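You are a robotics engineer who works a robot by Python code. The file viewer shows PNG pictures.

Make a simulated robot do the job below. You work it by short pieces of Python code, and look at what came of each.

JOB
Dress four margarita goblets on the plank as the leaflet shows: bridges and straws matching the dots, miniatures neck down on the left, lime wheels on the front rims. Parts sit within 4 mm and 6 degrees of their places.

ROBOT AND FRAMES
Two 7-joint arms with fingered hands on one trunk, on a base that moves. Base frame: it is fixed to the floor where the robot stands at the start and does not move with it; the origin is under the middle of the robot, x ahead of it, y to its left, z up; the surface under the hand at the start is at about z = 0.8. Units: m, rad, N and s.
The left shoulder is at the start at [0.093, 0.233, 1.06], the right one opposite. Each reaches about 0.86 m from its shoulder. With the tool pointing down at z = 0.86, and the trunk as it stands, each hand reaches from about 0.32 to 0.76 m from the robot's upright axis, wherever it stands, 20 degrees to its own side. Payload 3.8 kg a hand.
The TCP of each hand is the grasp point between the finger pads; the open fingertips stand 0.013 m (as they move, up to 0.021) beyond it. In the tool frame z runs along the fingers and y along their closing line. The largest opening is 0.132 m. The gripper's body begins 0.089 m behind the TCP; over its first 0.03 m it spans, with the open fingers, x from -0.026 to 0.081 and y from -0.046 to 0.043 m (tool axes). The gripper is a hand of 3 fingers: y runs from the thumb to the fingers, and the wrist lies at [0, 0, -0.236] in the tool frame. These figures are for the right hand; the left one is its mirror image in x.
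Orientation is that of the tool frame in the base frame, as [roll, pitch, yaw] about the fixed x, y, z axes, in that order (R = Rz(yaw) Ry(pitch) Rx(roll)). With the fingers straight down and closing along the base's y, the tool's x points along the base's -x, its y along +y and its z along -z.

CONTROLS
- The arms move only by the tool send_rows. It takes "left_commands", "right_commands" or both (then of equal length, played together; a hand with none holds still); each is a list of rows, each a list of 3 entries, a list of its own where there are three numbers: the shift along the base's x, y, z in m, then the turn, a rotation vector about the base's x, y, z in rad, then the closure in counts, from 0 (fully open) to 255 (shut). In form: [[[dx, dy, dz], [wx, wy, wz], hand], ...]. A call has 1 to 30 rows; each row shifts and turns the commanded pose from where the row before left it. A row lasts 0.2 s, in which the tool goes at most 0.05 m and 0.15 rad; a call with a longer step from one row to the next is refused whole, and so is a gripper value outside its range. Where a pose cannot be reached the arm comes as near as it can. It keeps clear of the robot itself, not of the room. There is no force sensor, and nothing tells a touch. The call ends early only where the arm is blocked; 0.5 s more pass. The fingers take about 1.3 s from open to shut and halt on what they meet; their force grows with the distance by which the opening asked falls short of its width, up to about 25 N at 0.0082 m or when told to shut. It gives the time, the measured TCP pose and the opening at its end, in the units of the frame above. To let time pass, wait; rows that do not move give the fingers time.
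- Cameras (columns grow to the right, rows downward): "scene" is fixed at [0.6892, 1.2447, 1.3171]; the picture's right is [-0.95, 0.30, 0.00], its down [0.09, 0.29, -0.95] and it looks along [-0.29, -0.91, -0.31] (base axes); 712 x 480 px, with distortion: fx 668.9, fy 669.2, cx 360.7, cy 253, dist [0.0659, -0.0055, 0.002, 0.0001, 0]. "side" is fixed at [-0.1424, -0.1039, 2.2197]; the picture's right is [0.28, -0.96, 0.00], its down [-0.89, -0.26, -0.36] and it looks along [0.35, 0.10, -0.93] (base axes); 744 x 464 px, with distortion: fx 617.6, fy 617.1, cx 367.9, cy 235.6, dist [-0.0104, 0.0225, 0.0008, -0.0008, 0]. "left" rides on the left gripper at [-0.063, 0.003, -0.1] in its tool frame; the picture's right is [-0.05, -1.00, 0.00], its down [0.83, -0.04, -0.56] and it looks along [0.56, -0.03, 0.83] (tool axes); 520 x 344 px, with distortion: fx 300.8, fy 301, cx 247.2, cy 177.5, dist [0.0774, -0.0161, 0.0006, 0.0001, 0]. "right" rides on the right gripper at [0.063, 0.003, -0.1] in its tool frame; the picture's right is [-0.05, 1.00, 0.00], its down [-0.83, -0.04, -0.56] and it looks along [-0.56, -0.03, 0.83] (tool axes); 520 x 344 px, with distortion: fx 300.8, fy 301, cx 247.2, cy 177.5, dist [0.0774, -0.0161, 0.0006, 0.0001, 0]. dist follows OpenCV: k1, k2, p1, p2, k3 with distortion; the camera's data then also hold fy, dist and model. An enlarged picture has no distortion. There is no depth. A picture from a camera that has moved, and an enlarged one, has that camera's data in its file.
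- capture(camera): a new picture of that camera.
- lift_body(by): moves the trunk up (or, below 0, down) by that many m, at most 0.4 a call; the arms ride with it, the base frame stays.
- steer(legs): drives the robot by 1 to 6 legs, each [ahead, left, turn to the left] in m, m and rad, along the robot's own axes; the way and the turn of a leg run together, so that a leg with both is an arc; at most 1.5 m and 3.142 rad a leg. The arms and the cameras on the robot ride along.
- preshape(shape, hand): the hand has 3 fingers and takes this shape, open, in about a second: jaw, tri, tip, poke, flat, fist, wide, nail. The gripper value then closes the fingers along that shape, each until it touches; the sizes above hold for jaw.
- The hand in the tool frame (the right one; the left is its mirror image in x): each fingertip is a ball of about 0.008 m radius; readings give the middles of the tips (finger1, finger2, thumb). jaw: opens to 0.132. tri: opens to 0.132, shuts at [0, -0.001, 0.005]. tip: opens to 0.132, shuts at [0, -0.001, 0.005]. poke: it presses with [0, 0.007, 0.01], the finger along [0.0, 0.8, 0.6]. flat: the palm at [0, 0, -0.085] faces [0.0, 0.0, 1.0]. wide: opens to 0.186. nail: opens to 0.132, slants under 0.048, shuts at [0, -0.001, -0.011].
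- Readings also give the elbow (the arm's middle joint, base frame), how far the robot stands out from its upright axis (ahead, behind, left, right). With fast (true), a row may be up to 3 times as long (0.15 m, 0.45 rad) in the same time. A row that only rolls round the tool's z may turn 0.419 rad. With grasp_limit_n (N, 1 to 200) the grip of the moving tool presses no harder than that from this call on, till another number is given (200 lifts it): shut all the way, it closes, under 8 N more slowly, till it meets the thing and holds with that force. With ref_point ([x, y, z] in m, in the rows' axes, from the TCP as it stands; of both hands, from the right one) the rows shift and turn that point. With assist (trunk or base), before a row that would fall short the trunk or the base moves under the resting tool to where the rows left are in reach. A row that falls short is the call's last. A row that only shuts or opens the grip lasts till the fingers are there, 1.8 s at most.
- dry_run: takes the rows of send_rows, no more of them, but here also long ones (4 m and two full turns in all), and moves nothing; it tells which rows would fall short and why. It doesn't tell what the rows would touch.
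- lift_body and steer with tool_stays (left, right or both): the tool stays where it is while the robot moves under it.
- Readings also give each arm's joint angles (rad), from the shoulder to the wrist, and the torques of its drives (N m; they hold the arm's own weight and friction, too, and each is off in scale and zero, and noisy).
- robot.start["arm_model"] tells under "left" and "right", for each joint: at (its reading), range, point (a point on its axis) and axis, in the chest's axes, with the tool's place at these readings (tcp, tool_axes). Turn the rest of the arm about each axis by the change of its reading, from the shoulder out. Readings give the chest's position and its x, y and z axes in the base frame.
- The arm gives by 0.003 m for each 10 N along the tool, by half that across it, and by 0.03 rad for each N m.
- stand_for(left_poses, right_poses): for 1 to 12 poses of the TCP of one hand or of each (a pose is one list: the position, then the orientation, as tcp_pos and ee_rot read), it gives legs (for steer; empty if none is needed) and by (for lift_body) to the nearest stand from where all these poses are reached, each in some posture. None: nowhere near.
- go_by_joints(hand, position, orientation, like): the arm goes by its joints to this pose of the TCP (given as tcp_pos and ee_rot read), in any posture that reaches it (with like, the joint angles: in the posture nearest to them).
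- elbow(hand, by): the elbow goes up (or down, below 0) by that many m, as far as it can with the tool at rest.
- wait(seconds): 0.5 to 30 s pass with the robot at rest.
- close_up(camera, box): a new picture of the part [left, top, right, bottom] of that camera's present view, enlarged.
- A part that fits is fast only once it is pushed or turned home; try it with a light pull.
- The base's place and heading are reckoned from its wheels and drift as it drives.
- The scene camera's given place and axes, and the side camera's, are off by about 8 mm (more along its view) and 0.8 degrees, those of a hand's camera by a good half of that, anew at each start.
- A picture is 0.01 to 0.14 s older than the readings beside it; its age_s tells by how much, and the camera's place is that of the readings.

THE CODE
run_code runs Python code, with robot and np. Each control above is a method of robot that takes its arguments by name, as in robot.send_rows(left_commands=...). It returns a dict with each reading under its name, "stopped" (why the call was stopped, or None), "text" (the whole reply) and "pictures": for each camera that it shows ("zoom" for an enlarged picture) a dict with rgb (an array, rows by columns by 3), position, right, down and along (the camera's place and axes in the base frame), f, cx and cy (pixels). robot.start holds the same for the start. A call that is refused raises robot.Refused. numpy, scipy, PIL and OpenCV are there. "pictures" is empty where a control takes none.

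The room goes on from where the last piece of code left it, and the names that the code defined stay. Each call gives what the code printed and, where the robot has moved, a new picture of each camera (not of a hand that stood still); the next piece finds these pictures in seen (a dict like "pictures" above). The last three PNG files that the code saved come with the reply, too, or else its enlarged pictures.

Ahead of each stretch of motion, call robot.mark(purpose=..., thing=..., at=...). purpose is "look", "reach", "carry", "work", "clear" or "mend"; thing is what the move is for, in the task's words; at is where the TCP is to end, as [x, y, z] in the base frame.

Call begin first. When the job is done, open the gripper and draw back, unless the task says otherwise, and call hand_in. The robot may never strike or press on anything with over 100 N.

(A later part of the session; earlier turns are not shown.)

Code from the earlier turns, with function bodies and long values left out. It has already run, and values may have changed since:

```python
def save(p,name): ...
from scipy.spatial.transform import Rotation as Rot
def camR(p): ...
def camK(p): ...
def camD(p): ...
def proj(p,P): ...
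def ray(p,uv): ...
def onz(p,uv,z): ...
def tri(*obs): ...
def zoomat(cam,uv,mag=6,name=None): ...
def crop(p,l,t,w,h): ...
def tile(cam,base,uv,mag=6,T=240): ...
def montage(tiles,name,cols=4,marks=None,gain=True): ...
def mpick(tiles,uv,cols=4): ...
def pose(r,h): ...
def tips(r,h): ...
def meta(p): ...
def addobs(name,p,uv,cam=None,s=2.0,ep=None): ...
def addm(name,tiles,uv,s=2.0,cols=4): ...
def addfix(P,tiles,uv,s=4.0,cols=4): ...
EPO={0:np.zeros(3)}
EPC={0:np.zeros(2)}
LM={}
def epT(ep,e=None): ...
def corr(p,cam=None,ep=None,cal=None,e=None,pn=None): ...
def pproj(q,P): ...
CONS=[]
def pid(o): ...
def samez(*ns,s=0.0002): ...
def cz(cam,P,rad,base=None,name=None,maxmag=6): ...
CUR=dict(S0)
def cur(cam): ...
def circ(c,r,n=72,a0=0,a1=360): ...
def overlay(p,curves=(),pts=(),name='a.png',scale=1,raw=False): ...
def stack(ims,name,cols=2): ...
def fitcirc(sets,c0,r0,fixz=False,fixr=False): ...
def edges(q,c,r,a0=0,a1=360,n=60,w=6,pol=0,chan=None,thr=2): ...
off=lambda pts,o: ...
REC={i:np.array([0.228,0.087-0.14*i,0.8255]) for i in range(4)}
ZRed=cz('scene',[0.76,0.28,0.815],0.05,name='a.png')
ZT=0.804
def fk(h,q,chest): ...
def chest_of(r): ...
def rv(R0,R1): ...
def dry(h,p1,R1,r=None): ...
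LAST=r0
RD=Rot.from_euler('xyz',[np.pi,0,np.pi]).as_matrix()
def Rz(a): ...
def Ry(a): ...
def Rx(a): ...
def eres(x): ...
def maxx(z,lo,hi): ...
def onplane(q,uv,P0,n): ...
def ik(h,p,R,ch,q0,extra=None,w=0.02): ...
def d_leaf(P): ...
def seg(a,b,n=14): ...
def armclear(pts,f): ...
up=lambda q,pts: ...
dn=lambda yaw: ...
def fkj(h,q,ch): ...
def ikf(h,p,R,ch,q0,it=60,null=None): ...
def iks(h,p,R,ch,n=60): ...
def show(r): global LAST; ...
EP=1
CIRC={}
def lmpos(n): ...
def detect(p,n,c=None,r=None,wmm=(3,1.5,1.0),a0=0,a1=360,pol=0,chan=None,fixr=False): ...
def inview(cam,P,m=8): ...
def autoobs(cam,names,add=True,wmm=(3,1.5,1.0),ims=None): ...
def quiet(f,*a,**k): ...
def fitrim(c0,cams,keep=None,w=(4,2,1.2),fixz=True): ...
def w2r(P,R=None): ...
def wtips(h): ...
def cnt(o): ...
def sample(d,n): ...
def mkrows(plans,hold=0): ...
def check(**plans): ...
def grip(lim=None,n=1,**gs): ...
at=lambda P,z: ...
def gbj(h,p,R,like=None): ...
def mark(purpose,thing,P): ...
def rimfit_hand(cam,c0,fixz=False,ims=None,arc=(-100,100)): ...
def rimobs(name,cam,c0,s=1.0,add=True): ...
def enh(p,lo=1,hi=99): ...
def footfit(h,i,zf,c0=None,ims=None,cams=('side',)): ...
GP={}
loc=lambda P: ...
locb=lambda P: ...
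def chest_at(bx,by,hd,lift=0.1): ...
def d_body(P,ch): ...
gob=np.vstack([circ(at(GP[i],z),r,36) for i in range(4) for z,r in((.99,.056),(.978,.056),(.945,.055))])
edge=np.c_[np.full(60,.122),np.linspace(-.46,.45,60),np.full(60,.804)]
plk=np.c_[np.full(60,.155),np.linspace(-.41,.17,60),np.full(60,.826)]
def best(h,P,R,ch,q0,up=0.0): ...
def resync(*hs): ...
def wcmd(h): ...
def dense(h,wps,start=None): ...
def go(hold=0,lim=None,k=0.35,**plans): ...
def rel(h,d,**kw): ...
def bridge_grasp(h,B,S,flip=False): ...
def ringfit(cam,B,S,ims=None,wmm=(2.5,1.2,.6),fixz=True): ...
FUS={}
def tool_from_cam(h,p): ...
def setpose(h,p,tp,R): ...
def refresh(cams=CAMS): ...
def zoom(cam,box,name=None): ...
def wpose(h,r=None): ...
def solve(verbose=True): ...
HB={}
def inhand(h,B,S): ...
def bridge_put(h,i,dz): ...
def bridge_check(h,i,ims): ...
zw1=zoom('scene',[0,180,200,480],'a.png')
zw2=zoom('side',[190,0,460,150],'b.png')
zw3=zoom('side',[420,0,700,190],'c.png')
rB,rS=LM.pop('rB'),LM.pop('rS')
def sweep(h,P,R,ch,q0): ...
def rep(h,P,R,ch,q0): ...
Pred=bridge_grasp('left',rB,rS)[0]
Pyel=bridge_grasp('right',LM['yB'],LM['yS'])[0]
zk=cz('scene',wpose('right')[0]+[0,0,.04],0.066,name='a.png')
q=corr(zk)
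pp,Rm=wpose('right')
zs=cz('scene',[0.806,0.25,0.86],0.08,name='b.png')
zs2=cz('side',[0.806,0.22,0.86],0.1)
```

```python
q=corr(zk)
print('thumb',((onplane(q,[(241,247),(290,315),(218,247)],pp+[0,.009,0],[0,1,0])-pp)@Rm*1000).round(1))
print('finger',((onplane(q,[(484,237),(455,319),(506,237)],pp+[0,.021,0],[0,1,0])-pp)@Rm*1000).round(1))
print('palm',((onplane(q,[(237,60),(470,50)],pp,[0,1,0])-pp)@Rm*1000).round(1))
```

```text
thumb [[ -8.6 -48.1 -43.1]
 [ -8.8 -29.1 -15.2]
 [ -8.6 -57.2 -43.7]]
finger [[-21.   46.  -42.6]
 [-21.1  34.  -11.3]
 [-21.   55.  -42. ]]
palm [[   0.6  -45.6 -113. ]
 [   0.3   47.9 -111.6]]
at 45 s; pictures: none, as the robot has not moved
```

```python
def lean_grasp(B,S,phi,h='left',zmid=0.0133,flip=False):
    P,R=bridge_grasp(h,B,S,flip);u=(S-B)/np.linalg.norm(S-B)
    ax=u if u[1]<0 else -u
    R=Rot.from_rotvec(np.radians(phi)*ax).as_matrix()@R
    return at(P,ZT+zmid)-0.005*R[:,2],R
Pr,Rr=lean_grasp(rB,rS,9);print(Pr,Rr[:,2],Rr[:,1])
for st in [(-.03,.05,-40),(-.03,.05,-50),(-.03,.08,-45),(-.03,.08,-55),(-.035,.05,-60)]:
    ch=chest_at(*st);print(st,'gob',d_body(gob,ch).min().round(3),'edge',d_body(np.r_[edge,plk],ch).min().round(3))
    print('  red-90',rep('left',Pr,Rr,ch,[1.6,1.5,-2.2,1.,-.7,1.,-2.9]))
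    print('  orput',rep('left',at(GP[3],1.0)-[0,.023,0],Rz(-90)@RD,ch,[2.05,.75,-1.5,1.77,-1.29,1.41,-.77]))
for st in [(-.03,-.03,40),(-.03,0,45),(-.03,.03,50)]:
    ch=chest_at(*st);print(st,'gob',d_body(gob,ch).min().round(3),'edge',d_body(np.r_[edge,plk],ch).min().round(3))
    print('  yel+90',rep('right',Pyel,Rz(90)@RD,ch,[1.6,1.2,-1.8,1.,-1,1.,0.3]))
    print('  yel-90',rep('right',Pyel,Rz(-90)@RD,ch,[1.6,1.2,-1.8,1.,-1,1.,2.9]),'||',rep('right',Pyel,Rz(-90)@RD,ch,[1.6,1.2,-1.8,1.,-1,1.,-2.9]))
    print('  redput',rep('left',at(GP[0],1.0)-[0,.023,0],Rr,ch,[1.7,.9,-1.1,2.3,-1.4,1.6,0]))
```

```text
[0.7543 0.2197 0.8222] [ 0.1563  0.0055 -0.9877] [0.9871 0.0345 0.1564]
(-0.03, 0.05, -40) gob 0.032 edge 0.039
  red-90 q3 -2.5 q7 -2.8 ez 1.223 lf 0.010 | q3 -2.1 q7 -2.7 ez 1.201 lf 0.003 | q3 -1.5 q7 -2.6 ez 1.170 lf -0.008 | q3 -1.0 q7 -2.6 ez 1.132 lf -0.022 | q3 -0.4 q7 -2.6 ez 1.081 lf -0.039 | q3 0.1 q7 -2.7 ez 1.026 lf -0.040 | q3 0.5 q7 -2.9 ez 0.987 lf -0.041
  orput q3 -2.5 q7 -1.7 ez 1.345 lf 0.405 | q3 -2.3 q7 -1.5 ez 1.339 lf 0.403 | q3 -2.0 q7 -1.3 ez 1.316 lf 0.372 | q3 -1.6 q7 -1.2 ez 1.276 lf 0.321 | q3 -1.3 q7 -1.1 ez 1.223 lf 0.279 | q3 -1.0 q7 -1.1 ez 1.167 lf 0.256
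(-0.03, 0.05, -50) gob 0.027 edge 0.033
  red-90 q3 -2.5 q7 -2.8 ez 1.235 lf 0.015 | q3 -2.0 q7 -2.6 ez 1.214 lf 0.008 | q3 -1.3 q7 -2.6 ez 1.195 lf 0.002 | q3 -0.7 q7 -2.5 ez 1.168 lf -0.008 | q3 -0.1 q7 -2.5 ez 1.111 lf -0.030 | q3 0.3 q7 -2.7 ez 1.030 lf -0.039 | q3 0.7 q7 -2.9 ez 0.971 lf -0.043
  orput q3 -2.5 q7 -1.6 ez 1.378 lf 0.386 | q3 -2.3 q7 -1.4 ez 1.370 lf 0.384 | q3 -2.1 q7 -1.2 ez 1.348 lf 0.370 | q3 -1.8 q7 -1.1 ez 1.312 lf 0.326 | q3 -1.5 q7 -1.0 ez 1.264 lf 0.277 | q3 -1.2 q7 -1.0 ez 1.209 lf 0.239 | q3 -1.0 q7 -1.0 ez 1.153 lf 0.221
(-0.03, 0.08, -45) gob 0.03 edge 0.036
  red-90 q3 -2.5 q7 -2.7 ez 1.231 lf 0.014 | q3 -2.1 q7 -2.6 ez 1.208 lf 0.007 | q3 -1.5 q7 -2.5 ez 1.180 lf -0.003 | q3 -0.9 q7 -2.5 ez 1.145 lf -0.016 | q3 -0.4 q7 -2.5 ez 1.095 lf -0.036 | q3 0.1 q7 -2.6 ez 1.031 lf -0.040 | q3 0.5 q7 -2.8 ez 0.982 lf -0.041
  orput q3 -2.5 q7 -1.7 ez 1.332 lf 0.393 | q3 -2.3 q7 -1.5 ez 1.325 lf 0.392 | q3 -2.0 q7 -1.3 ez 1.302 lf 0.360 | q3 -1.6 q7 -1.2 ez 1.263 lf 0.314 | q3 -1.3 q7 -1.1 ez 1.214 lf 0.279 | q3 -0.9 q7 -1.2 ez 1.164 lf 0.261
(-0.03, 0.08, -55) gob 0.025 edge 0.029
  red-90 q3 -2.5 q7 -2.7 ez 1.238 lf 0.017 | q3 -1.9 q7 -2.6 ez 1.223 lf 0.012 | q3 -1.3 q7 -2.5 ez 1.209 lf 0.008 | q3 -0.6 q7 -2.5 ez 1.188 lf 0.000 | q3 0.0 q7 -2.5 ez 1.122 lf -0.025 | q3 0.5 q7 -2.6 ez 1.024 lf -0.042 | q3 0.8 q7 -2.9 ez 0.958 lf -0.041
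  orput q3 -2.5 q7 -1.6 ez 1.369 lf 0.377 | q3 -2.3 q7 -1.4 ez 1.359 lf 0.375 | q3 -2.1 q7 -1.2 ez 1.336 lf 0.358 | q3 -1.8 q7 -1.1 ez 1.300 lf 0.315 | q3 -1.5 q7 -1.0 ez 1.253 lf 0.270 | q3 -1.2 q7 -1.0 ez 1.200 lf 0.238 | q3 -0.9 q7 -1.0 ez 1.148 lf 0.223
(-0.035, 0.05, -60) gob 0.026 edge 0.029
  red-90 q3 -2.5 q7 -2.8 ez 1.237 lf 0.015 | q3 -1.9 q7 -2.8 ez 1.235 lf 0.015 | q3 -1.2 q7 -2.8 ez 1.233 lf 0.014 | q3 -0.5 q7 -2.8 ez 1.229 lf 0.013 | q3 0.1 q7 -2.6 ez 1.192 lf 0.000 | q3 0.5 q7 -2.6 ez 1.090 lf -0.038 | q3 0.8 q7 -2.8 ez 0.989 lf -0.040
  orput q3 -2.5 q7 -1.5 ez 1.401 lf 0.375 | q3 -2.3 q7 -1.3 ez 1.387 lf 0.374 | q3 -2.1 q7 -1.1 ez 1.358 lf 0.351 | q3 -1.8 q7 -1.0 ez 1.316 lf 0.306 | q3 -1.5 q7 -0.9 ez 1.263 lf 0.257 | q3 -1.2 q7 -0.8 ez 1.204 lf 0.218 | q3 -0.9 q7 -0.8 ez 1.143 lf 0.201
(-0.03, -0.03, 40) gob 0.033 edge 0.039
  yel+90 q3 -2.5 q7 0.4 ez 1.183 lf 0.035 | q3 -2.1 q7 0.5 ez 1.169 lf 0.040 | q3 -1.6 q7 0.6 ez 1.145 lf 0.043 | q3 -1.2 q7 0.6 ez 1.115 lf 0.044 | q3 -0.7 q7 0.6 ez 1.083 lf 0.041 | q3 -0.2 q7 0.5 ez 1.055 lf 0.036 | q3 0.2 q7 0.4 ez 1.036 lf 0.026
  yel-90 none || q3 -2.5 q7 -2.8 ez 1.183 lf 0.035 | q3 -2.1 q7 -2.6 ez 1.169 lf 0.040 | q3 -1.7 q7 -2.6 ez 1.145 lf 0.043 | q3 -1.2 q7 -2.5 ez 1.115 lf 0.043 | q3 -0.7 q7 -2.6 ez 1.084 lf 0.041 | q3 -0.3 q7 -2.6 ez 1.056 lf 0.035 | q3 0.2 q7 -2.8 ez 1.036 lf 0.026
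  redput q3 -2.0 q7 -2.2 ez 1.455 lf 0.410 | q3 -1.9 q7 -2.0 ez 1.437 lf 0.410 | q3 -1.8 q7 -1.8 ez 1.405 lf 0.410 | q3 -1.6 q7 -1.7 ez 1.356 lf 0.410 | q3 -1.4 q7 -1.7 ez 1.296 lf 0.410 | q3 -1.2 q7 -1.6 ez 1.227 lf 0.410 | q3 -1.0 q7 -1.7 ez 1.156 lf 0.405
(-0.03, 0, 45) gob 0.031 edge 0.036
  yel+90 q3 -2.5 q7 0.4 ez 1.210 lf 0.041 | q3 -2.0 q7 0.5 ez 1.187 lf 0.046 | q3 -1.5 q7 0.6 ez 1.154 lf 0.048 | q3 -0.9 q7 0.7 ez 1.113 lf 0.048 | q3 -0.4 q7 0.6 ez 1.066 lf 0.044 | q3 0.1 q7 0.5 ez 1.023 lf 0.036
  yel-90 none || q3 -2.5 q7 -2.8 ez 1.210 lf 0.041 | q3 -2.0 q7 -2.6 ez 1.187 lf 0.046 | q3 -1.5 q7 -2.5 ez 1.154 lf 0.048 | q3 -0.9 q7 -2.5 ez 1.113 lf 0.048 | q3 -0.4 q7 -2.5 ez 1.066 lf 0.044 | q3 0.1 q7 -2.7 ez 1.024 lf 0.036
  redput q3 -1.9 q7 -2.2 ez 1.445 lf 0.410 | q3 -1.8 q7 -2.0 ez 1.425 lf 0.410 | q3 -1.6 q7 -1.8 ez 1.389 lf 0.410 | q3 -1.5 q7 -1.7 ez 1.337 lf 0.410 | q3 -1.3 q7 -1.7 ez 1.274 lf 0.410 | q3 -1.1 q7 -1.7 ez 1.203 lf 0.410 | q3 -1.0 q7 -1.7 ez 1.133 lf 0.398
(-0.03, 0.03, 50) gob 0.033 edge 0.033
  yel+90 q3 -2.5 q7 0.4 ez 1.225 lf 0.043 | q3 -2.1 q7 0.5 ez 1.203 lf 0.046 | q3 -1.5 q7 0.6 ez 1.175 lf 0.048 | q3 -0.9 q7 0.6 ez 1.139 lf 0.048 | q3 -0.4 q7 0.6 ez 1.090 lf 0.046 | q3 0.1 q7 0.5 ez 1.033 lf 0.040 | q3 0.5 q7 0.3 ez 0.991 lf 0.025
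  yel-90 none || q3 -2.5 q7 -2.8 ez 1.225 lf 0.043 | q3 -2.1 q7 -2.6 ez 1.203 lf 0.046 | q3 -1.5 q7 -2.5 ez 1.175 lf 0.048 | q3 -0.9 q7 -2.5 ez 1.140 lf 0.048 | q3 -0.4 q7 -2.5 ez 1.091 lf 0.046 | q3 0.1 q7 -2.6 ez 1.034 lf 0.040 | q3 0.5 q7 -2.8 ez 0.991 lf 0.025
  redput q3 -1.8 q7 -2.1 ez 1.435 lf 0.410 | q3 -1.7 q7 -2.0 ez 1.416 lf 0.410 | q3 -1.6 q7 -1.8 ez 1.380 lf 0.410 | q3 -1.4 q7 -1.7 ez 1.328 lf 0.410 | q3 -1.2 q7 -1.7 ez 1.263 lf 0.410 | q3 -1.1 q7 -1.7 ez 1.193 lf 0.410 | q3 -1.0 q7 -1.7 ez 1.125 lf 0.401
at 45 s; pictures: none, as the robot has not moved
```

```python
ch=chest_of(LAST);p_,R_,pts,ax=fk('left',LAST['left_joint angles'],ch);Wr=wpose('left')[0]-0.236*wpose('left')[1][:,2];El=pts[3]
u=(El-Wr)/np.linalg.norm(El-Wr)
ims=[]
for cam in('side','scene'):
    z=cz(cam,Wr+u*.07,0.10);q=corr(z);v=Wr-q['position'];n=np.cross(u,v);n/=np.linalg.norm(n)
    cs=[seg(Wr+n*r,Wr+u*.2+n*r,11) for r in(-.04,-.03,0,.03,.04)]
    ims.append(overlay(z,cs,[Wr],name=None))
stack(ims,'a.png')
```

```text
at 45 s; pictures: a.png
```

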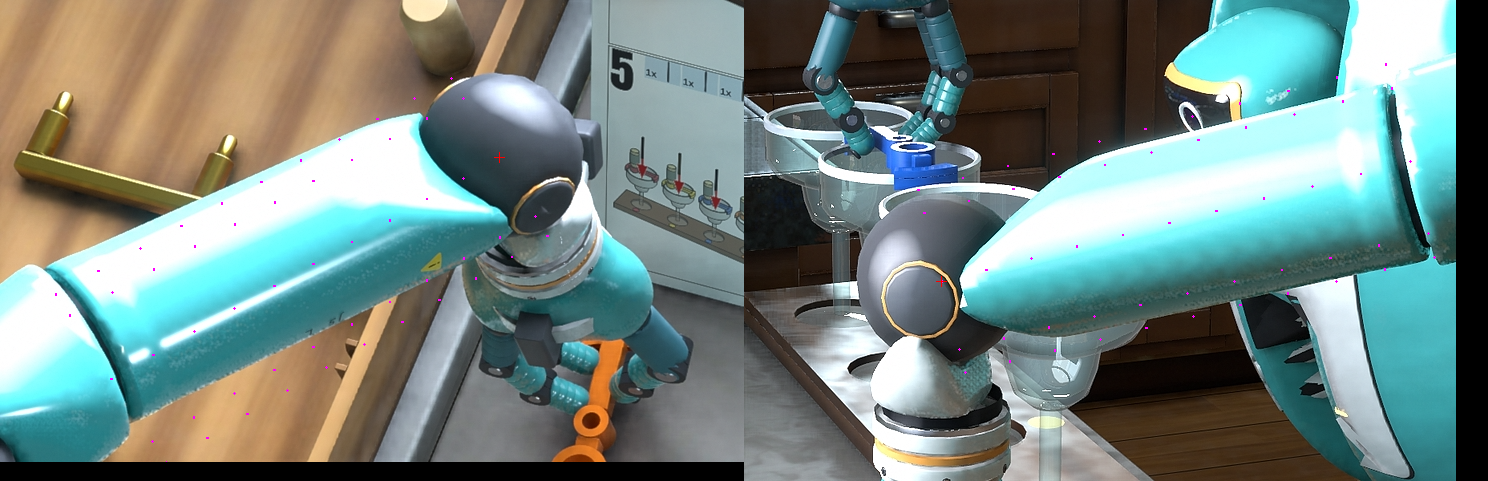

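```python
def armclear(pts,f):
    u=(pts[4]-pts[5])/np.linalg.norm(pts[4]-pts[5])
    return min((f(seg(pts[1],pts[3]))-0.05).min(),(f(seg(pts[5],pts[5]+u*.27,30))-0.038).min())
def eggsil(q,ch):
    c=ch[0]+ch[1]@[-.005,0,-.1853];A=ch[1]@np.diag([.2,.2,.285]);o=np.linalg.solve(A,q['position']-c);d=np.linalg.norm(o);w=o/d
    a=np.cross(w,[0,1,0.1]);a/=np.linalg.norm(a);b=np.cross(w,a);th=np.linspace(0,2*np.pi,90)
    return c+(w/d+np.sqrt(1-1/d**2)*(np.outer(np.cos(th),a)+np.outer(np.sin(th),b)))@A.T
ch=chest_of(LAST);ims=[]
for cam,box in(('scene',[400,60,700,400]),('side',[150,280,500,464])):
    z=zoom(cam,box);face=ch[0]+np.array([[.193,y,z_] for y in(-.05,0,.05) for z_ in(-.09,-.045,0)])@ch[1].T
    ims.append(overlay(z,[eggsil(corr(z),ch)],face,name=None))
stack(ims,'a.png')
SR=(-.033,.06,-58);chR=chest_at(*SR);print(d_body(gob,chR).min(),d_body(np.r_[edge,plk],chR).min());print(rep('left',Pr,Rr,chR,[1.6,1.5,-2.2,1.,-.7,1.,-2.9]))
print('base from chest',ch[0],np.degrees(np.arctan2(ch[1][1,0],ch[1][0,0])))
```

```text
0.025277669082648654 0.029045400411023138
q3 -2.5 q7 -2.8 ez 1.237 lf 0.025 | q3 -1.9 q7 -2.7 ez 1.230 lf 0.022 | q3 -1.2 q7 -2.7 ez 1.224 lf 0.021 | q3 -0.5 q7 -2.6 ez 1.213 lf 0.017 | q3 0.1 q7 -2.5 ez 1.150 lf -0.009 | q3 0.5 q7 -2.6 ez 1.039 lf -0.038 | q3 0.9 q7 -2.9 ez 0.961 lf -0.040
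base from chest [-0.0844  0.0015  1.1569] -0.05333697421003664
at 45 s; pictures: a.png
```

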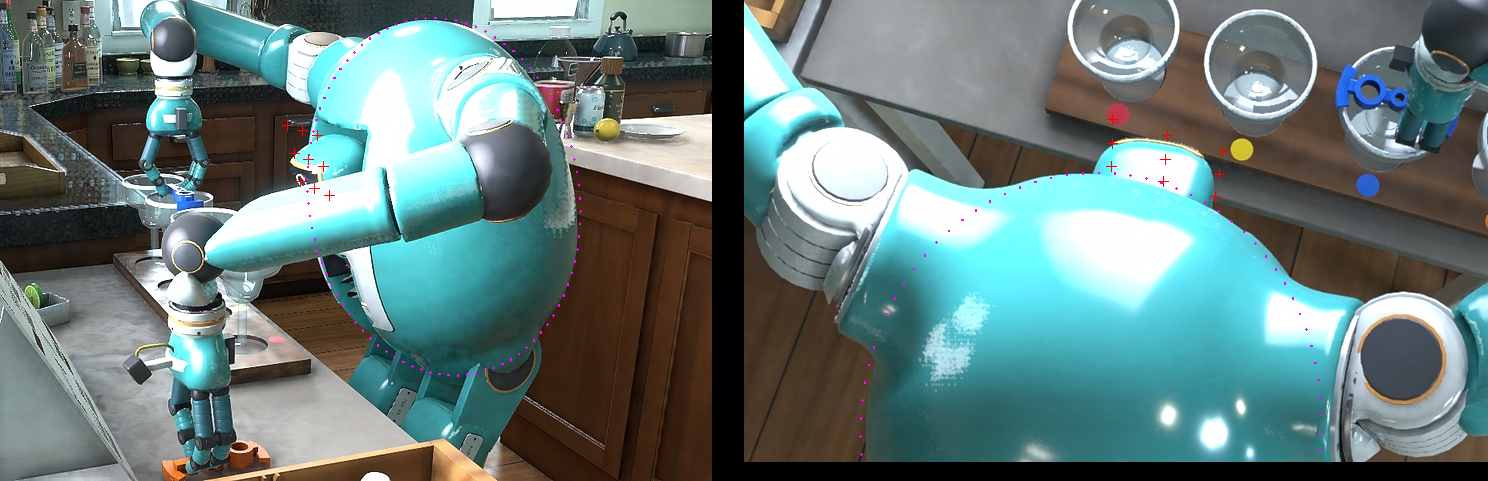

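```python
BASE=np.array([-0.0905,0.0005,0.0])  # x,y,heading(deg) in reported frame, from chest reading
def base_now():
    cp,cR=chest_of(LAST);hd=np.degrees(np.arctan2(cR[1,0],cR[0,0]));pit=np.degrees(np.arcsin(-cR[2,0]))
    off=np.interp(pit,[14,15.05,29.07],[.0043,.0072,.0459]);b=cp-Rz(hd)@[off,0,0];return np.array([b[0],b[1],hd])
def leg_to(st):
    b=base_now();t=w2r([st[0],st[1],0]);d=(Rz(-b[2])@np.r_[t[:2]-b[:2],0])[:2];th=np.radians(st[2]-b[2])
    if abs(th)>1e-4: d=(Rz(-np.degrees(th)/2)@np.r_[d,0])[:2]*(th/2)/np.sin(th/2)
    return [float(d[0]),float(d[1]),float(th)]
def ride(P,R,b0,b1):
    M=Rz(b1[2]-b0[2]);return M@(P-[b0[0],b0[1],0])+[b1[0],b1[1],0],M@R
P3,R3=bridge_put('left',3,0.05)
Pw,Rw=ride(P3+[.035,.035,0],R3,SR,base_now());print(base_now(),leg_to(SR),Pw)
pl=dict(right=[rel('right',[0,0,.085],v=.025)],left=[dict(p=at(wcmd('left')[0],.90),b=.04,v=.03),dict(p=[.385,.26,Pw[2]],b=.08),dict(p=Pw,R=Rw)])
mark('carry','orange bridge',P3-[0,0,.05])
if check(**pl):
    r=go(**pl)
    if not r['stopped']:
        r=robot.steer(legs=[leg_to(SR)]);show(r);resync();print(base_now(),r['stands out'])
```

```text
[-0.0909  0.0015 -0.0533] [0.022350350218028583, 0.0826877043227086, -1.0113600603436947] [0.3887 0.049  1.0404]
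16 rows: every row is in reach
stopped None t 48.2 base [-0.0923, -0.0057, -0.006] chest [-0.0827, -0.0003, 1.1541] 15.5
left [0.3865, 0.0499, 1.0415] [-3.138, 0.003, 2.596] open 0.0091 q [1.859, 0.757, -1.108, 1.599, -1.429, 1.765, -0.848] el [0.271, 0.3178, 1.2174]
right [0.225, -0.2158, 1.0714] [3.141, -0.004, -1.569] open 0.0231 q [1.943, 1.501, -1.145, 2.337, -1.079, 1.639, 1.309] el [0.1258, -0.4944, 1.2762]
  err right [ 0.7 -0.3 -1. ] [-0.15 -0.02 -0.  ] n 16
  err left [-1.4  1.1  1.1] [-0.27 -0.04 -0.13] n 16
stopped None t 51.3 base [-0.0351, 0.0629, -0.991] chest [-0.0291, 0.053, 1.1534] 15.5
left [0.2667, -0.3125, 1.0406] [3.139, 0.007, 1.602] open 0.0099 q [1.861, 0.757, -1.11, 1.602, -1.435, 1.763, -0.843] el [0.4359, -0.0673, 1.2149]
right [-0.0419, -0.3216, 1.0717] [3.139, -0.006, -2.561] open 0.0231 q [1.943, 1.501, -1.147, 2.337, -1.079, 1.637, 1.309] el [-0.3318, -0.3857, 1.2756]
[ -0.0336   0.06   -56.9826] [0.559, 0.28, 0.385, 0.559]
at 51 s; pictures: scene, right, left, side
```

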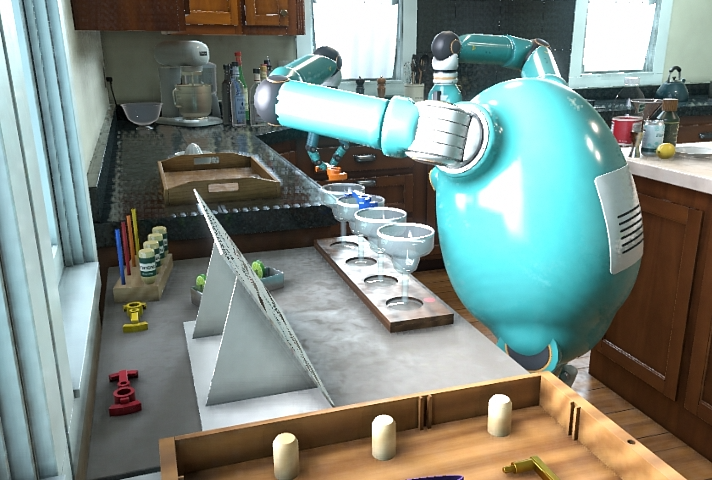

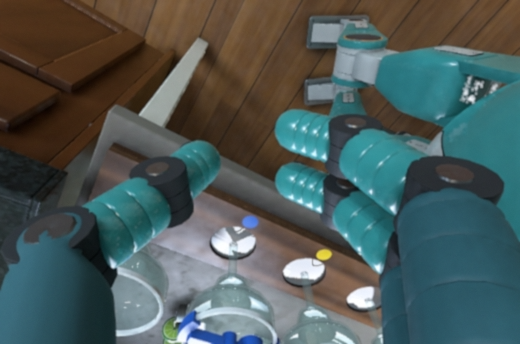

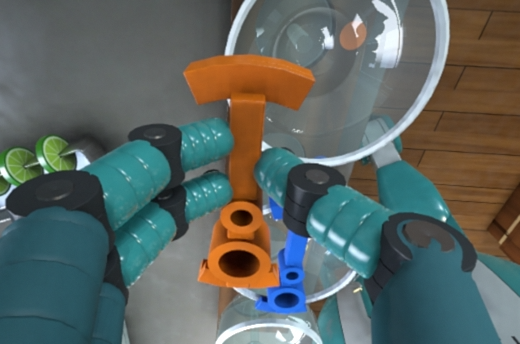

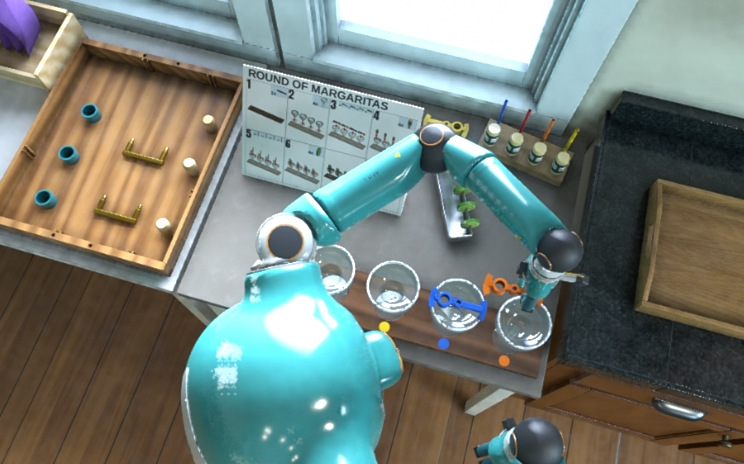

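```python
def new_epoch():
    global EP
    e=EPO[EP].copy();c=EPC[EP].copy();EP+=1;EPO[EP]=e;EPC[EP]=c;FUS.clear();refresh()
new_epoch()
for n,i in(('dotB',2),('dotO',3)): LM[n]=LM['dotY']+(i-1)*(LM['rec3']-LM['rec0'])/3
samez('dotR','dotB','dotO')
LM['bB2']=np.array([.2270,-.1622,.9895]);LM['bS2']=np.array([.2272,-.1913,.9895])
CIRC['bB2']=(LM['bB2'],.0098);CIRC['bS2']=(LM['bS2'],.0047)
autoobs('side',['bB2','bS2'],wmm=(2,1));autoobs('scene',['bB2'],wmm=(1.5,1))
ims=[]
autoobs('left',['dotO','bB2','bS2'],wmm=(7,3,1.2),ims=ims,add=False);autoobs('right',['dotY','dotB'],wmm=(8,3,1.2),ims=ims,add=False)
stack(ims,'a.png',3)
```

```text
side bB2 d [-0.  -0.8] r 0.0097 e 0.04 60 ok
side bS2 d [-0.  -0.6] r 0.0047 e 0.02 60 ok
scene bB2 d [-2.4 -3.3] r 0.0121 e 0.19 42 REJ
left dotO d [-2.  -0.4] r 0.012 e 0.01 60 ok
left bB2 d [-2.8  0.2] r 0.0099 e 0.01 60 ok
left bS2 d [-2.5  4.6] r 0.0089 e 0.4 42 REJ
right dotY d [-0.6 -0.1] r 0.0121 e 0.02 60 ok
right dotB d [-1.1 -0.4] r 0.0121 e 0.01 60 ok
at 51 s; pictures: a.png
```

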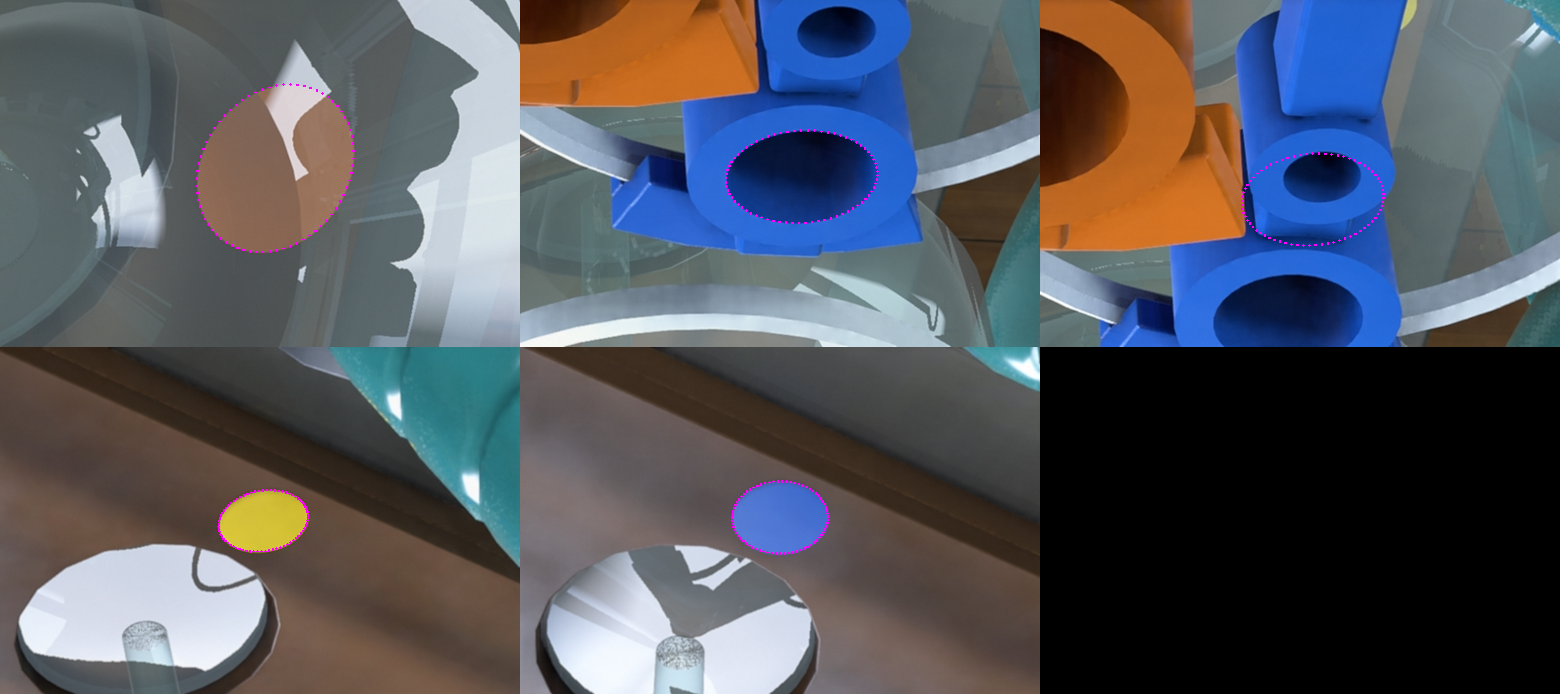

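```python
quiet(autoobs,'left',['dotO','bB2'],wmm=(5,2,1.2));quiet(autoobs,'right',['dotY','dotB'],wmm=(4,2,1.2))
CONS.append(lambda X:np.array([(X['bB2'][2]-X['bS2'][2])/.0002,(X['bB2'][2]-X['rec2'][2]-0.164)/.001]))
solve(False);print(LM['bB2'],LM['bS2'])
for i in range(4): REC[i]=LM['rec%d'%i].copy()
c,e,n=fitrim(GP[3],['scene','side'],fixz=False,w=(2,1.2,1));print(c,e,n,rimfit_hand('left',GP[3]))
if e<0.2: GP[3]=c
pp,Rm=wpose('left');b,s=HB['left'];B,S,p=ringfit('left',pp+Rm@b,pp+Rm@s);print(Rm.T@(B-pp)-b,Rm.T@(S-pp)-s)
P,R=bridge_put('left',3,0.011);print(P)
pl=dict(left=[dict(p=at(P,1.025),R=R,b=.02,v=.02),dict(p=P,v=.012)])
mark('carry','orange bridge',P-[0,0,.011])
if check(**pl): go(**pl)
refresh();ims=[];B,S,c=bridge_check('left',3,ims);stack(ims,'a.png')
```

```text
rms 0.353
scene [ 0.0009 -0.009  -0.0056  0.0069  0.0016  0.0098] 
side [ 0.0001  0.0012 -0.0034  0.      0.0008  0.    ] 
left [ 0.0015 -0.0013  0.0038  0.0002 -0.0047  0.0071] 
right [-0.0007  0.0016  0.0017  0.0038  0.001   0.0065] 
ep 1 [0.0009 0.     0.0013] [0.0006 0.0008 0.0015]
ep 2 [0.0024 0.0008 0.0036] [0.0013 0.0012 0.0039]
[ 0.2267 -0.1628  0.9903] [ 0.2269 -0.1918  0.9903]
[ 0.228  -0.3326  0.9777] 0.1390551929360203 [51, 47] (array([ 0.2278, -0.3331,  0.9761]), 0.1754600256436707)
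   left [ 0.2691 -0.2593  1.0407] r 9.73 e 0.08 60
   left [ 0.2699 -0.2881  1.041 ] r 4.72 e 0.03 60
   spacing 28.86
[-0.001  -0.0005  0.    ] [-0.0006 -0.0002  0.    ]
[ 0.2278 -0.3561  1.0008]
6 rows: every row is in reach
stopped None t 53.0 base [-0.035, 0.0629, -0.991] chest [-0.0289, 0.0528, 1.1534] 15.5
left [0.2247, -0.3564, 1.002] [3.14, 0.003, 1.582] open 0.0099 q [1.857, 0.571, -1.169, 1.44, -1.51, 1.7, -0.862] el [0.3892, -0.1102, 1.1975]
right [-0.0418, -0.3217, 1.0717] [3.14, -0.004, -2.564] open 0.0231 q [1.943, 1.501, -1.145, 2.337, -1.079, 1.637, 1.309] el [-0.3326, -0.3854, 1.2768]
  err left [0.6 0.3 1.2] [-0.17 -0.09 -0.15] n 6
   left [ 0.2273 -0.304   1.002 ] r 9.76 e 0.08 60
   left [ 0.2276 -0.3329  1.0022] r 4.72 e 0.03 60
   spacing 28.86
rim [ 0.2279 -0.3331  0.9778] 0.23 [ 0.2279 -0.3331  0.9777] S-rim mm [-0.2  0.2 24.4] [-0.3  0.2 24.5] yaw 0.6
slip [-1.  -0.5  0. ] [-0.6 -0.2  0. ]
at 53 s; pictures: scene, left, side, a.png
```

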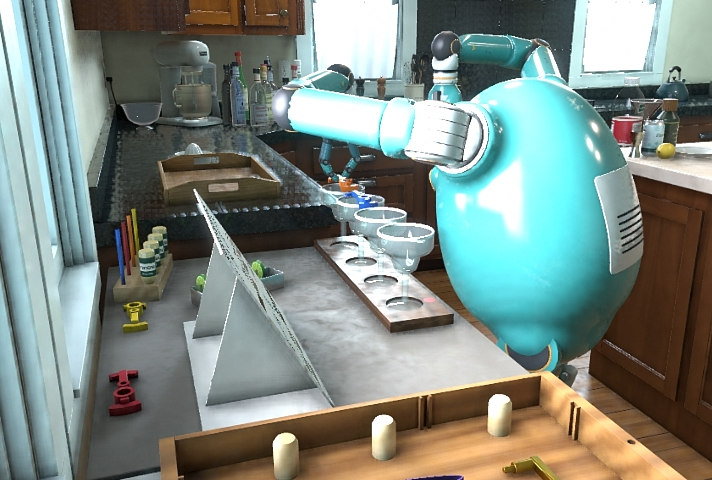

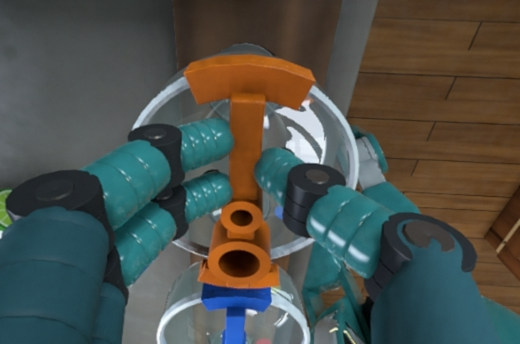

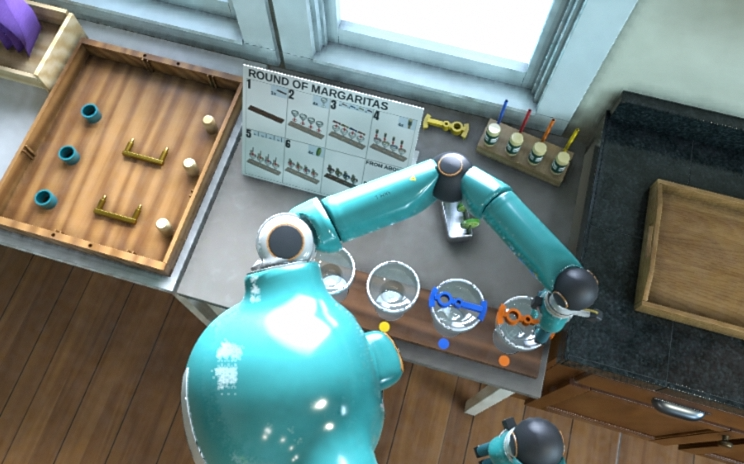

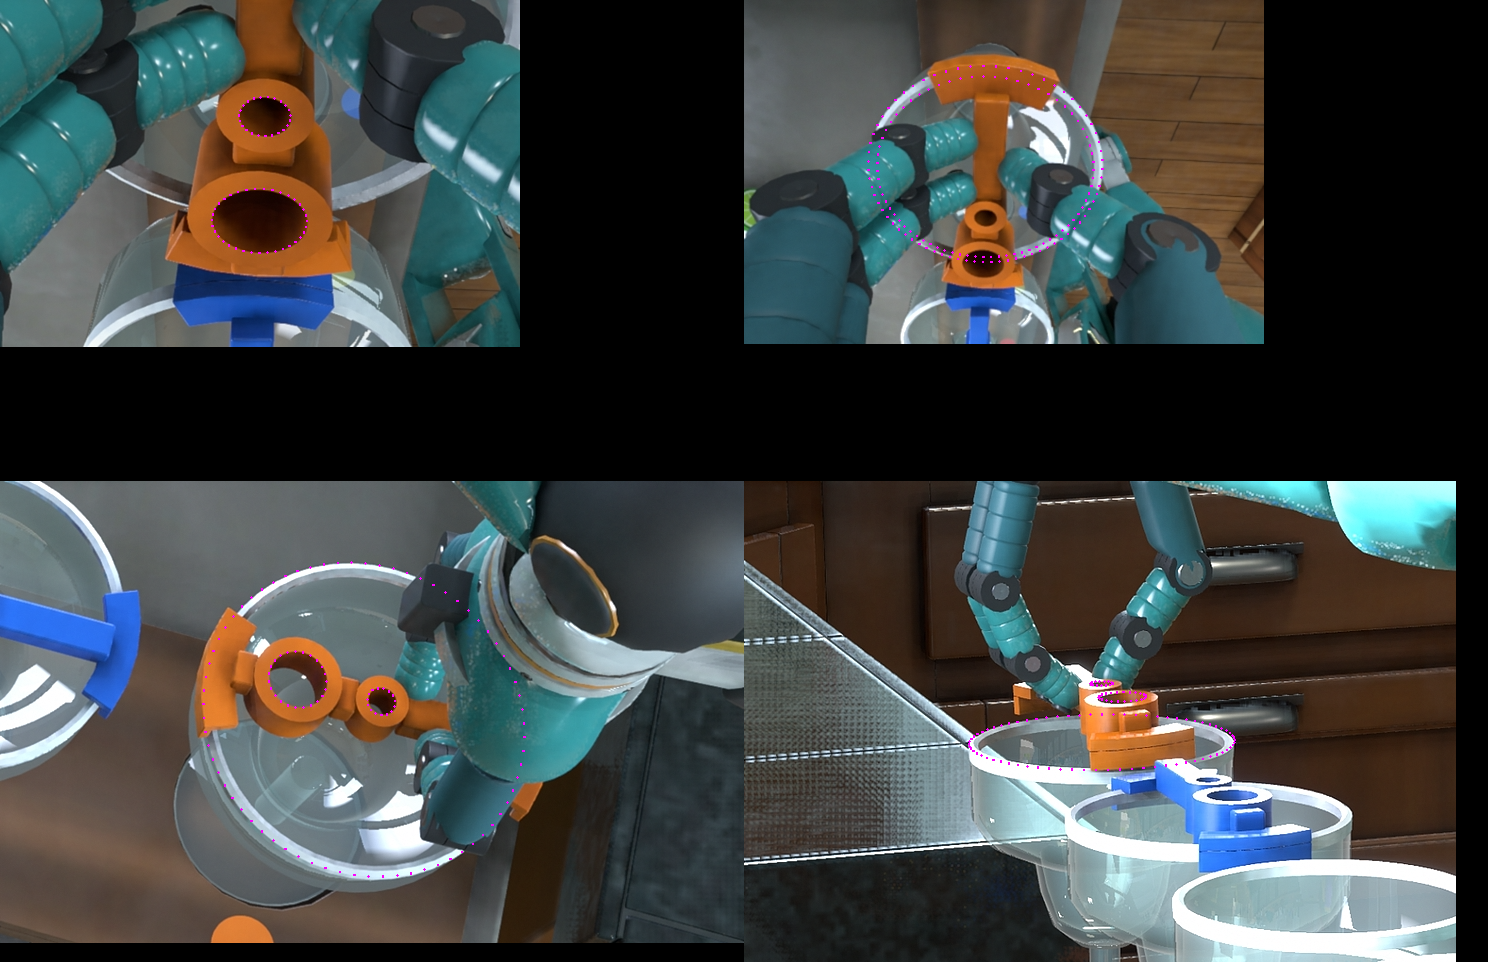

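```python
mark('carry','orange bridge',wcmd('left')[0]-[0,0,.014])
go(k=0,left=[rel('left',[0,-.0002,-.0142],v=.004)])
refresh();ims=[];B,S,c=bridge_check('left',3,ims);stack(ims,'a.png')
```

```text
stopped None t 53.9 base [-0.035, 0.0629, -0.991] chest [-0.029, 0.0531, 1.1535] 15.4
left [0.2248, -0.3566, 0.9906] [3.14, 0.005, 1.583] open 0.0102 q [1.84, 0.565, -1.18, 1.443, -1.525, 1.682, -0.862] el [0.3912, -0.1111, 1.1931]
right [-0.0418, -0.3215, 1.0719] [3.142, -0.004, -2.564] open 0.0231 q [1.943, 1.501, -1.147, 2.337, -1.079, 1.637, 1.309] el [-0.3326, -0.3854, 1.2768]
  err left [0.5 0.2 3.5] [-0.23 -0.06 -0.04] n 4
   left [ 0.2271 -0.3025  0.9899] r 9.99 e 0.02 60
   left [ 0.2275 -0.3323  0.9902] r 4.8 e 0.01 60
   spacing 29.79
rim [ 0.2286 -0.3347  0.9789] 0.18 [ 0.228  -0.3329  0.9777] S-rim mm [-1.1  2.4 11.3] [-0.5  0.6 12.5] yaw 0.8
slip [ 0.6 -0.9 -0. ] [ 0.1 -0.5 -0. ]
at 54 s; pictures: scene, left, side, a.png
```

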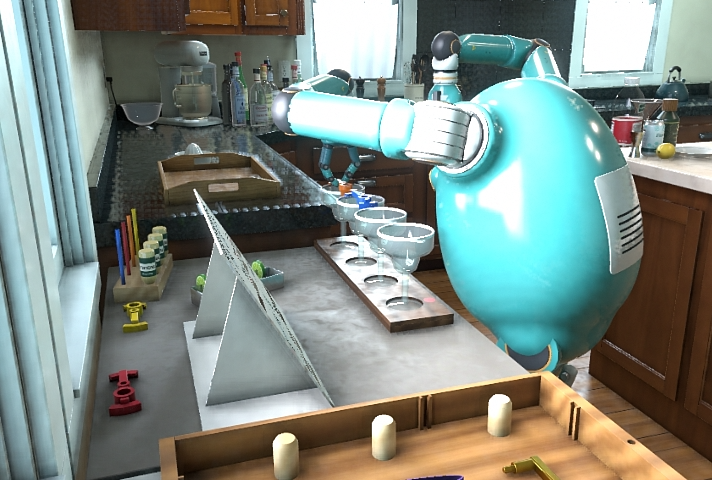

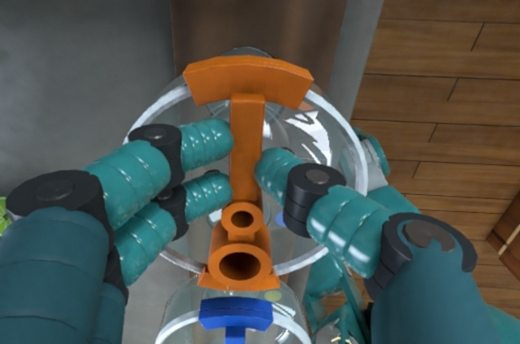

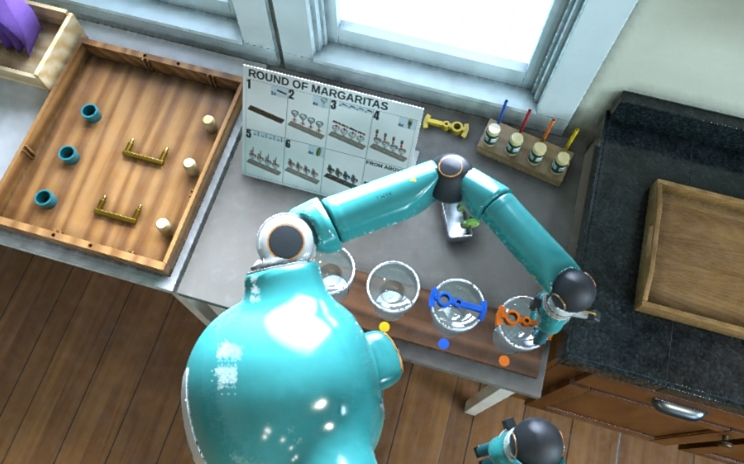

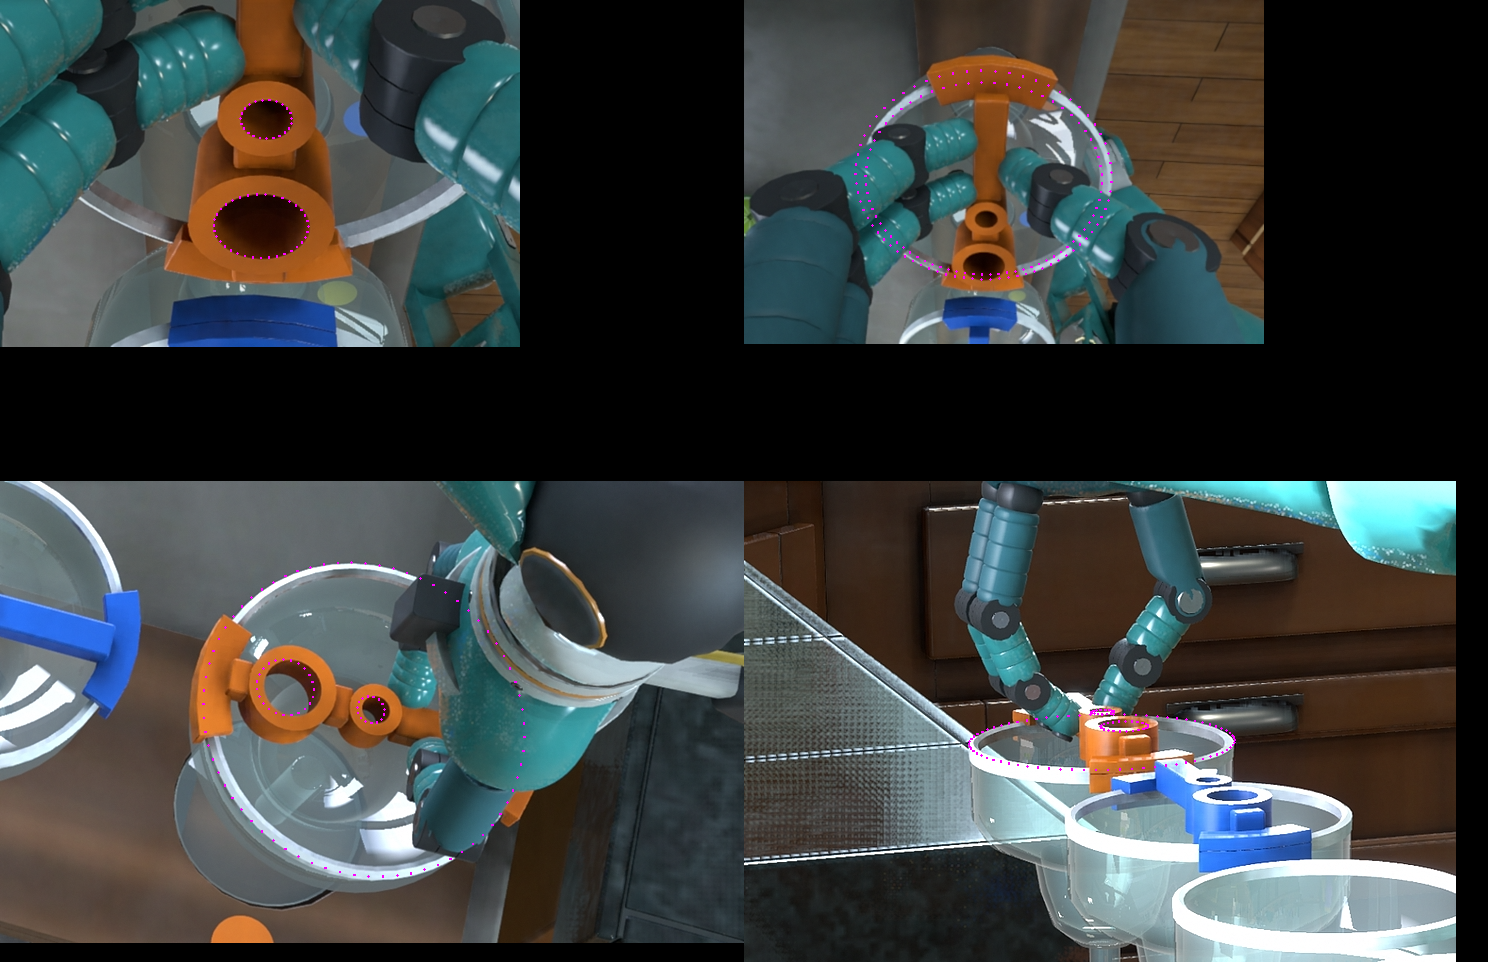

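```python
mark('clear','orange bridge',wcmd('left')[0]+[0,0,.05])
go(k=0,left=[rel('left',[0,0,.003],v=.002,g=cnt(.02))],hold=1)
p0=wcmd('left')[0]
pl=dict(left=[dict(p=at(p0,1.06),b=.03,v=.025),dict(p=[.56,.0,1.125],b=.08,R=Rr),dict(p=[.745,.2,1.125],b=.07),dict(p=at(Pr,.90),v=.03,g=cnt(.019))])
d=dense('left',pl['left']);hp=np.vstack([d['p']+d['R']@np.array(o) for o in([0,.02,.013],[0,-.02,.013],[0,.057,-.043],[0,-.057,-.043],[-.08,0,-.09],[0,-.05,-.12])])
print('hand-leaflet',d_leaf(hp).min().round(3))
mark('reach','red bridge',Pr)
if d_leaf(hp).min()>.03 and check(**pl): go(**pl)
refresh()
ch=chest_of(LAST);q=np.array(LAST['left_joint angles']);print('clear now',armclear(fk('left',q,ch)[2],d_leaf))
print(rep('left',w2r(Pr),Rr,ch,q))
```

```text
stopped None t 55.0 base [-0.035, 0.0629, -0.991] chest [-0.0289, 0.0529, 1.1534] 15.5
left [0.2252, -0.356, 0.9901] [3.14, 0.003, 1.583] open 0.0207 q [1.84, 0.569, -1.18, 1.442, -1.524, 1.684, -0.864] el [0.3918, -0.1142, 1.1906]
right [-0.0417, -0.3216, 1.0718] [-3.141, -0.002, -2.562] open 0.0231 q [1.943, 1.501, -1.145, 2.337, -1.079, 1.639, 1.309] el [-0.3326, -0.3854, 1.2768]
  err left [0.9 0.8 0. ] [-0.11 -0.06 -0.04] n 3
hand-leaflet 0.041
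31 rows: every row is in reach
stopped None t 62.2 base [-0.035, 0.0629, -0.991] chest [-0.0287, 0.0527, 1.1531] 15.5
left [0.7532, 0.2184, 0.9012] [2.987, -0.004, 1.6] open 0.0196 q [1.421, 2.009, -1.801, 1.309, -1.108, 0.979, -2.627] el [0.4605, 0.3098, 1.2505]
right [-0.0417, -0.3216, 1.0717] [3.14, -0.003, -2.564] open 0.0231 q [1.944, 1.501, -1.145, 2.337, -1.077, 1.639, 1.311] el [-0.3313, -0.3888, 1.2727]
  err left [0.4 1.3 1.2] [ 0.22  0.15 -0.12] n 31
clear now 0.06978234220449628
q3 -2.5 q7 -2.7 ez 1.235 lf 0.023 | q3 -1.8 q7 -2.7 ez 1.226 lf 0.020 | q3 -1.1 q7 -2.6 ez 1.220 lf 0.018 | q3 -0.4 q7 -2.6 ez 1.205 lf 0.013 | q3 0.2 q7 -2.5 ez 1.132 lf -0.018 | q3 0.6 q7 -2.7 ez 1.021 lf -0.039 | q3 1.0 q7 -3.0 ez 0.953 lf -0.038
at 62 s; pictures: scene, left, side
```

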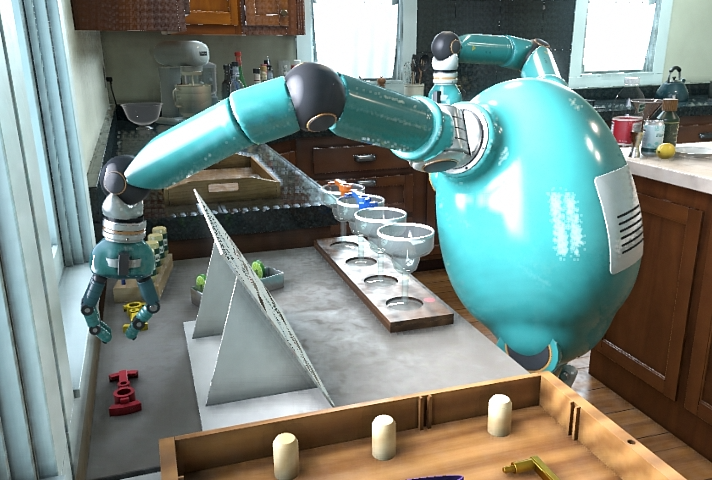

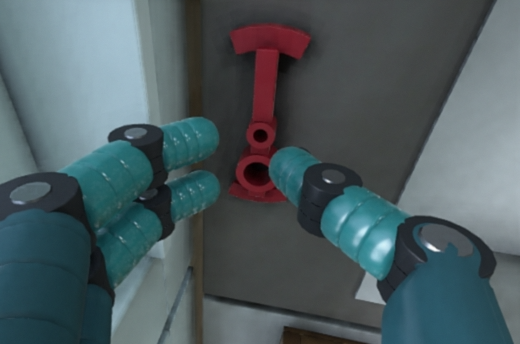

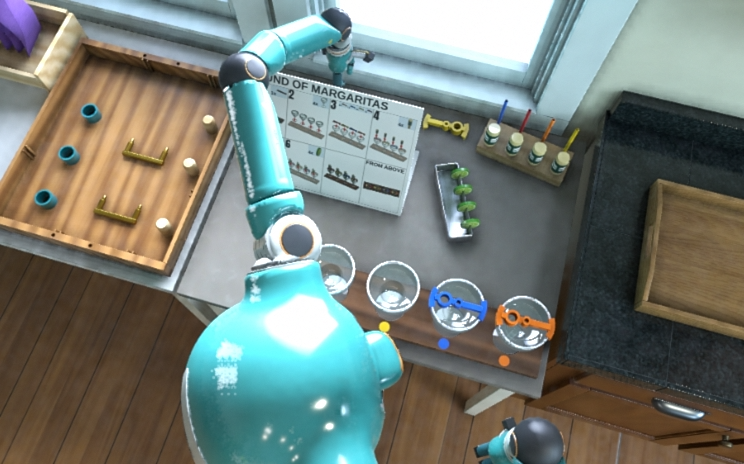

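```python
ims=[]
B,S,p=ringfit('left',rB,rS,ims,wmm=(4,2,1,.6));print((B-rB)*1000,(S-rS)*1000)
addobs('rB',p,proj(corr(p),B)[0],'left',s=1.5);addobs('rS',p,proj(corr(p),S)[0],'left',s=1.5)
addobs('rB',ZRed,(374,198),'scene',ep=0);addobs('rS',ZRed,(371,146),'scene',ep=0);LM['rB']=B;LM['rS']=S;samez('bB','rB','rS')
ims.append(overlay(CUR['left'],[seg(np.array([.806,.32,.8645]),np.array([.8062,.16,.865]),20)],name=None))
stack(ims,'a.png');solve(False);print(LM['rB'],LM['rS'])
B,S,p=ringfit('left',LM['rB'],LM['rS'])
Pr,Rr=lean_grasp(B,S,9);pp,Rm=wpose('left');pc,Rc=wcmd('left');print(Pr,'cmd-fused',(pc-pp)*1000,np.degrees(rv(Rc,Rr)))
```

```text
left [0.7545 0.272  0.823 ] r 9.85 e 0.06 54
   left [0.7554 0.2428 0.823 ] r 4.76 e 0.01 60
   spacing 29.23
[1.1861 0.3974 0.    ] [1.1055 0.0822 0.    ]
rms 0.346
scene [ 0.0007 -0.0089 -0.0066  0.007   0.0017  0.0098] 
side [ 0.0001  0.0016 -0.004   0.0003  0.0008  0.0001] 
left [ 0.0016 -0.0014  0.0037  0.0001 -0.0048  0.0073] 
right [-0.0007  0.0016  0.0016  0.0036  0.0009  0.0066] 
ep 1 [0.0008 0.0001 0.0014] [0.0006 0.0008 0.0015]
ep 2 [0.0018 0.0007 0.0045] [0.0008 0.0011 0.0023]
[0.7535 0.2721 0.8231] [0.7545 0.2429 0.823 ]
   left [0.7538 0.2723 0.8231] r 9.84 e 0.08 55
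   left [0.7547 0.2431 0.823 ] r 4.76 e 0.01 60
   spacing 29.24
[0.7546 0.2201 0.8222] cmd-fused [ 0.0294 -0.6786 -0.4408] [-0.0781 -0.0524 -0.1991]
at 62 s; pictures: a.png
```

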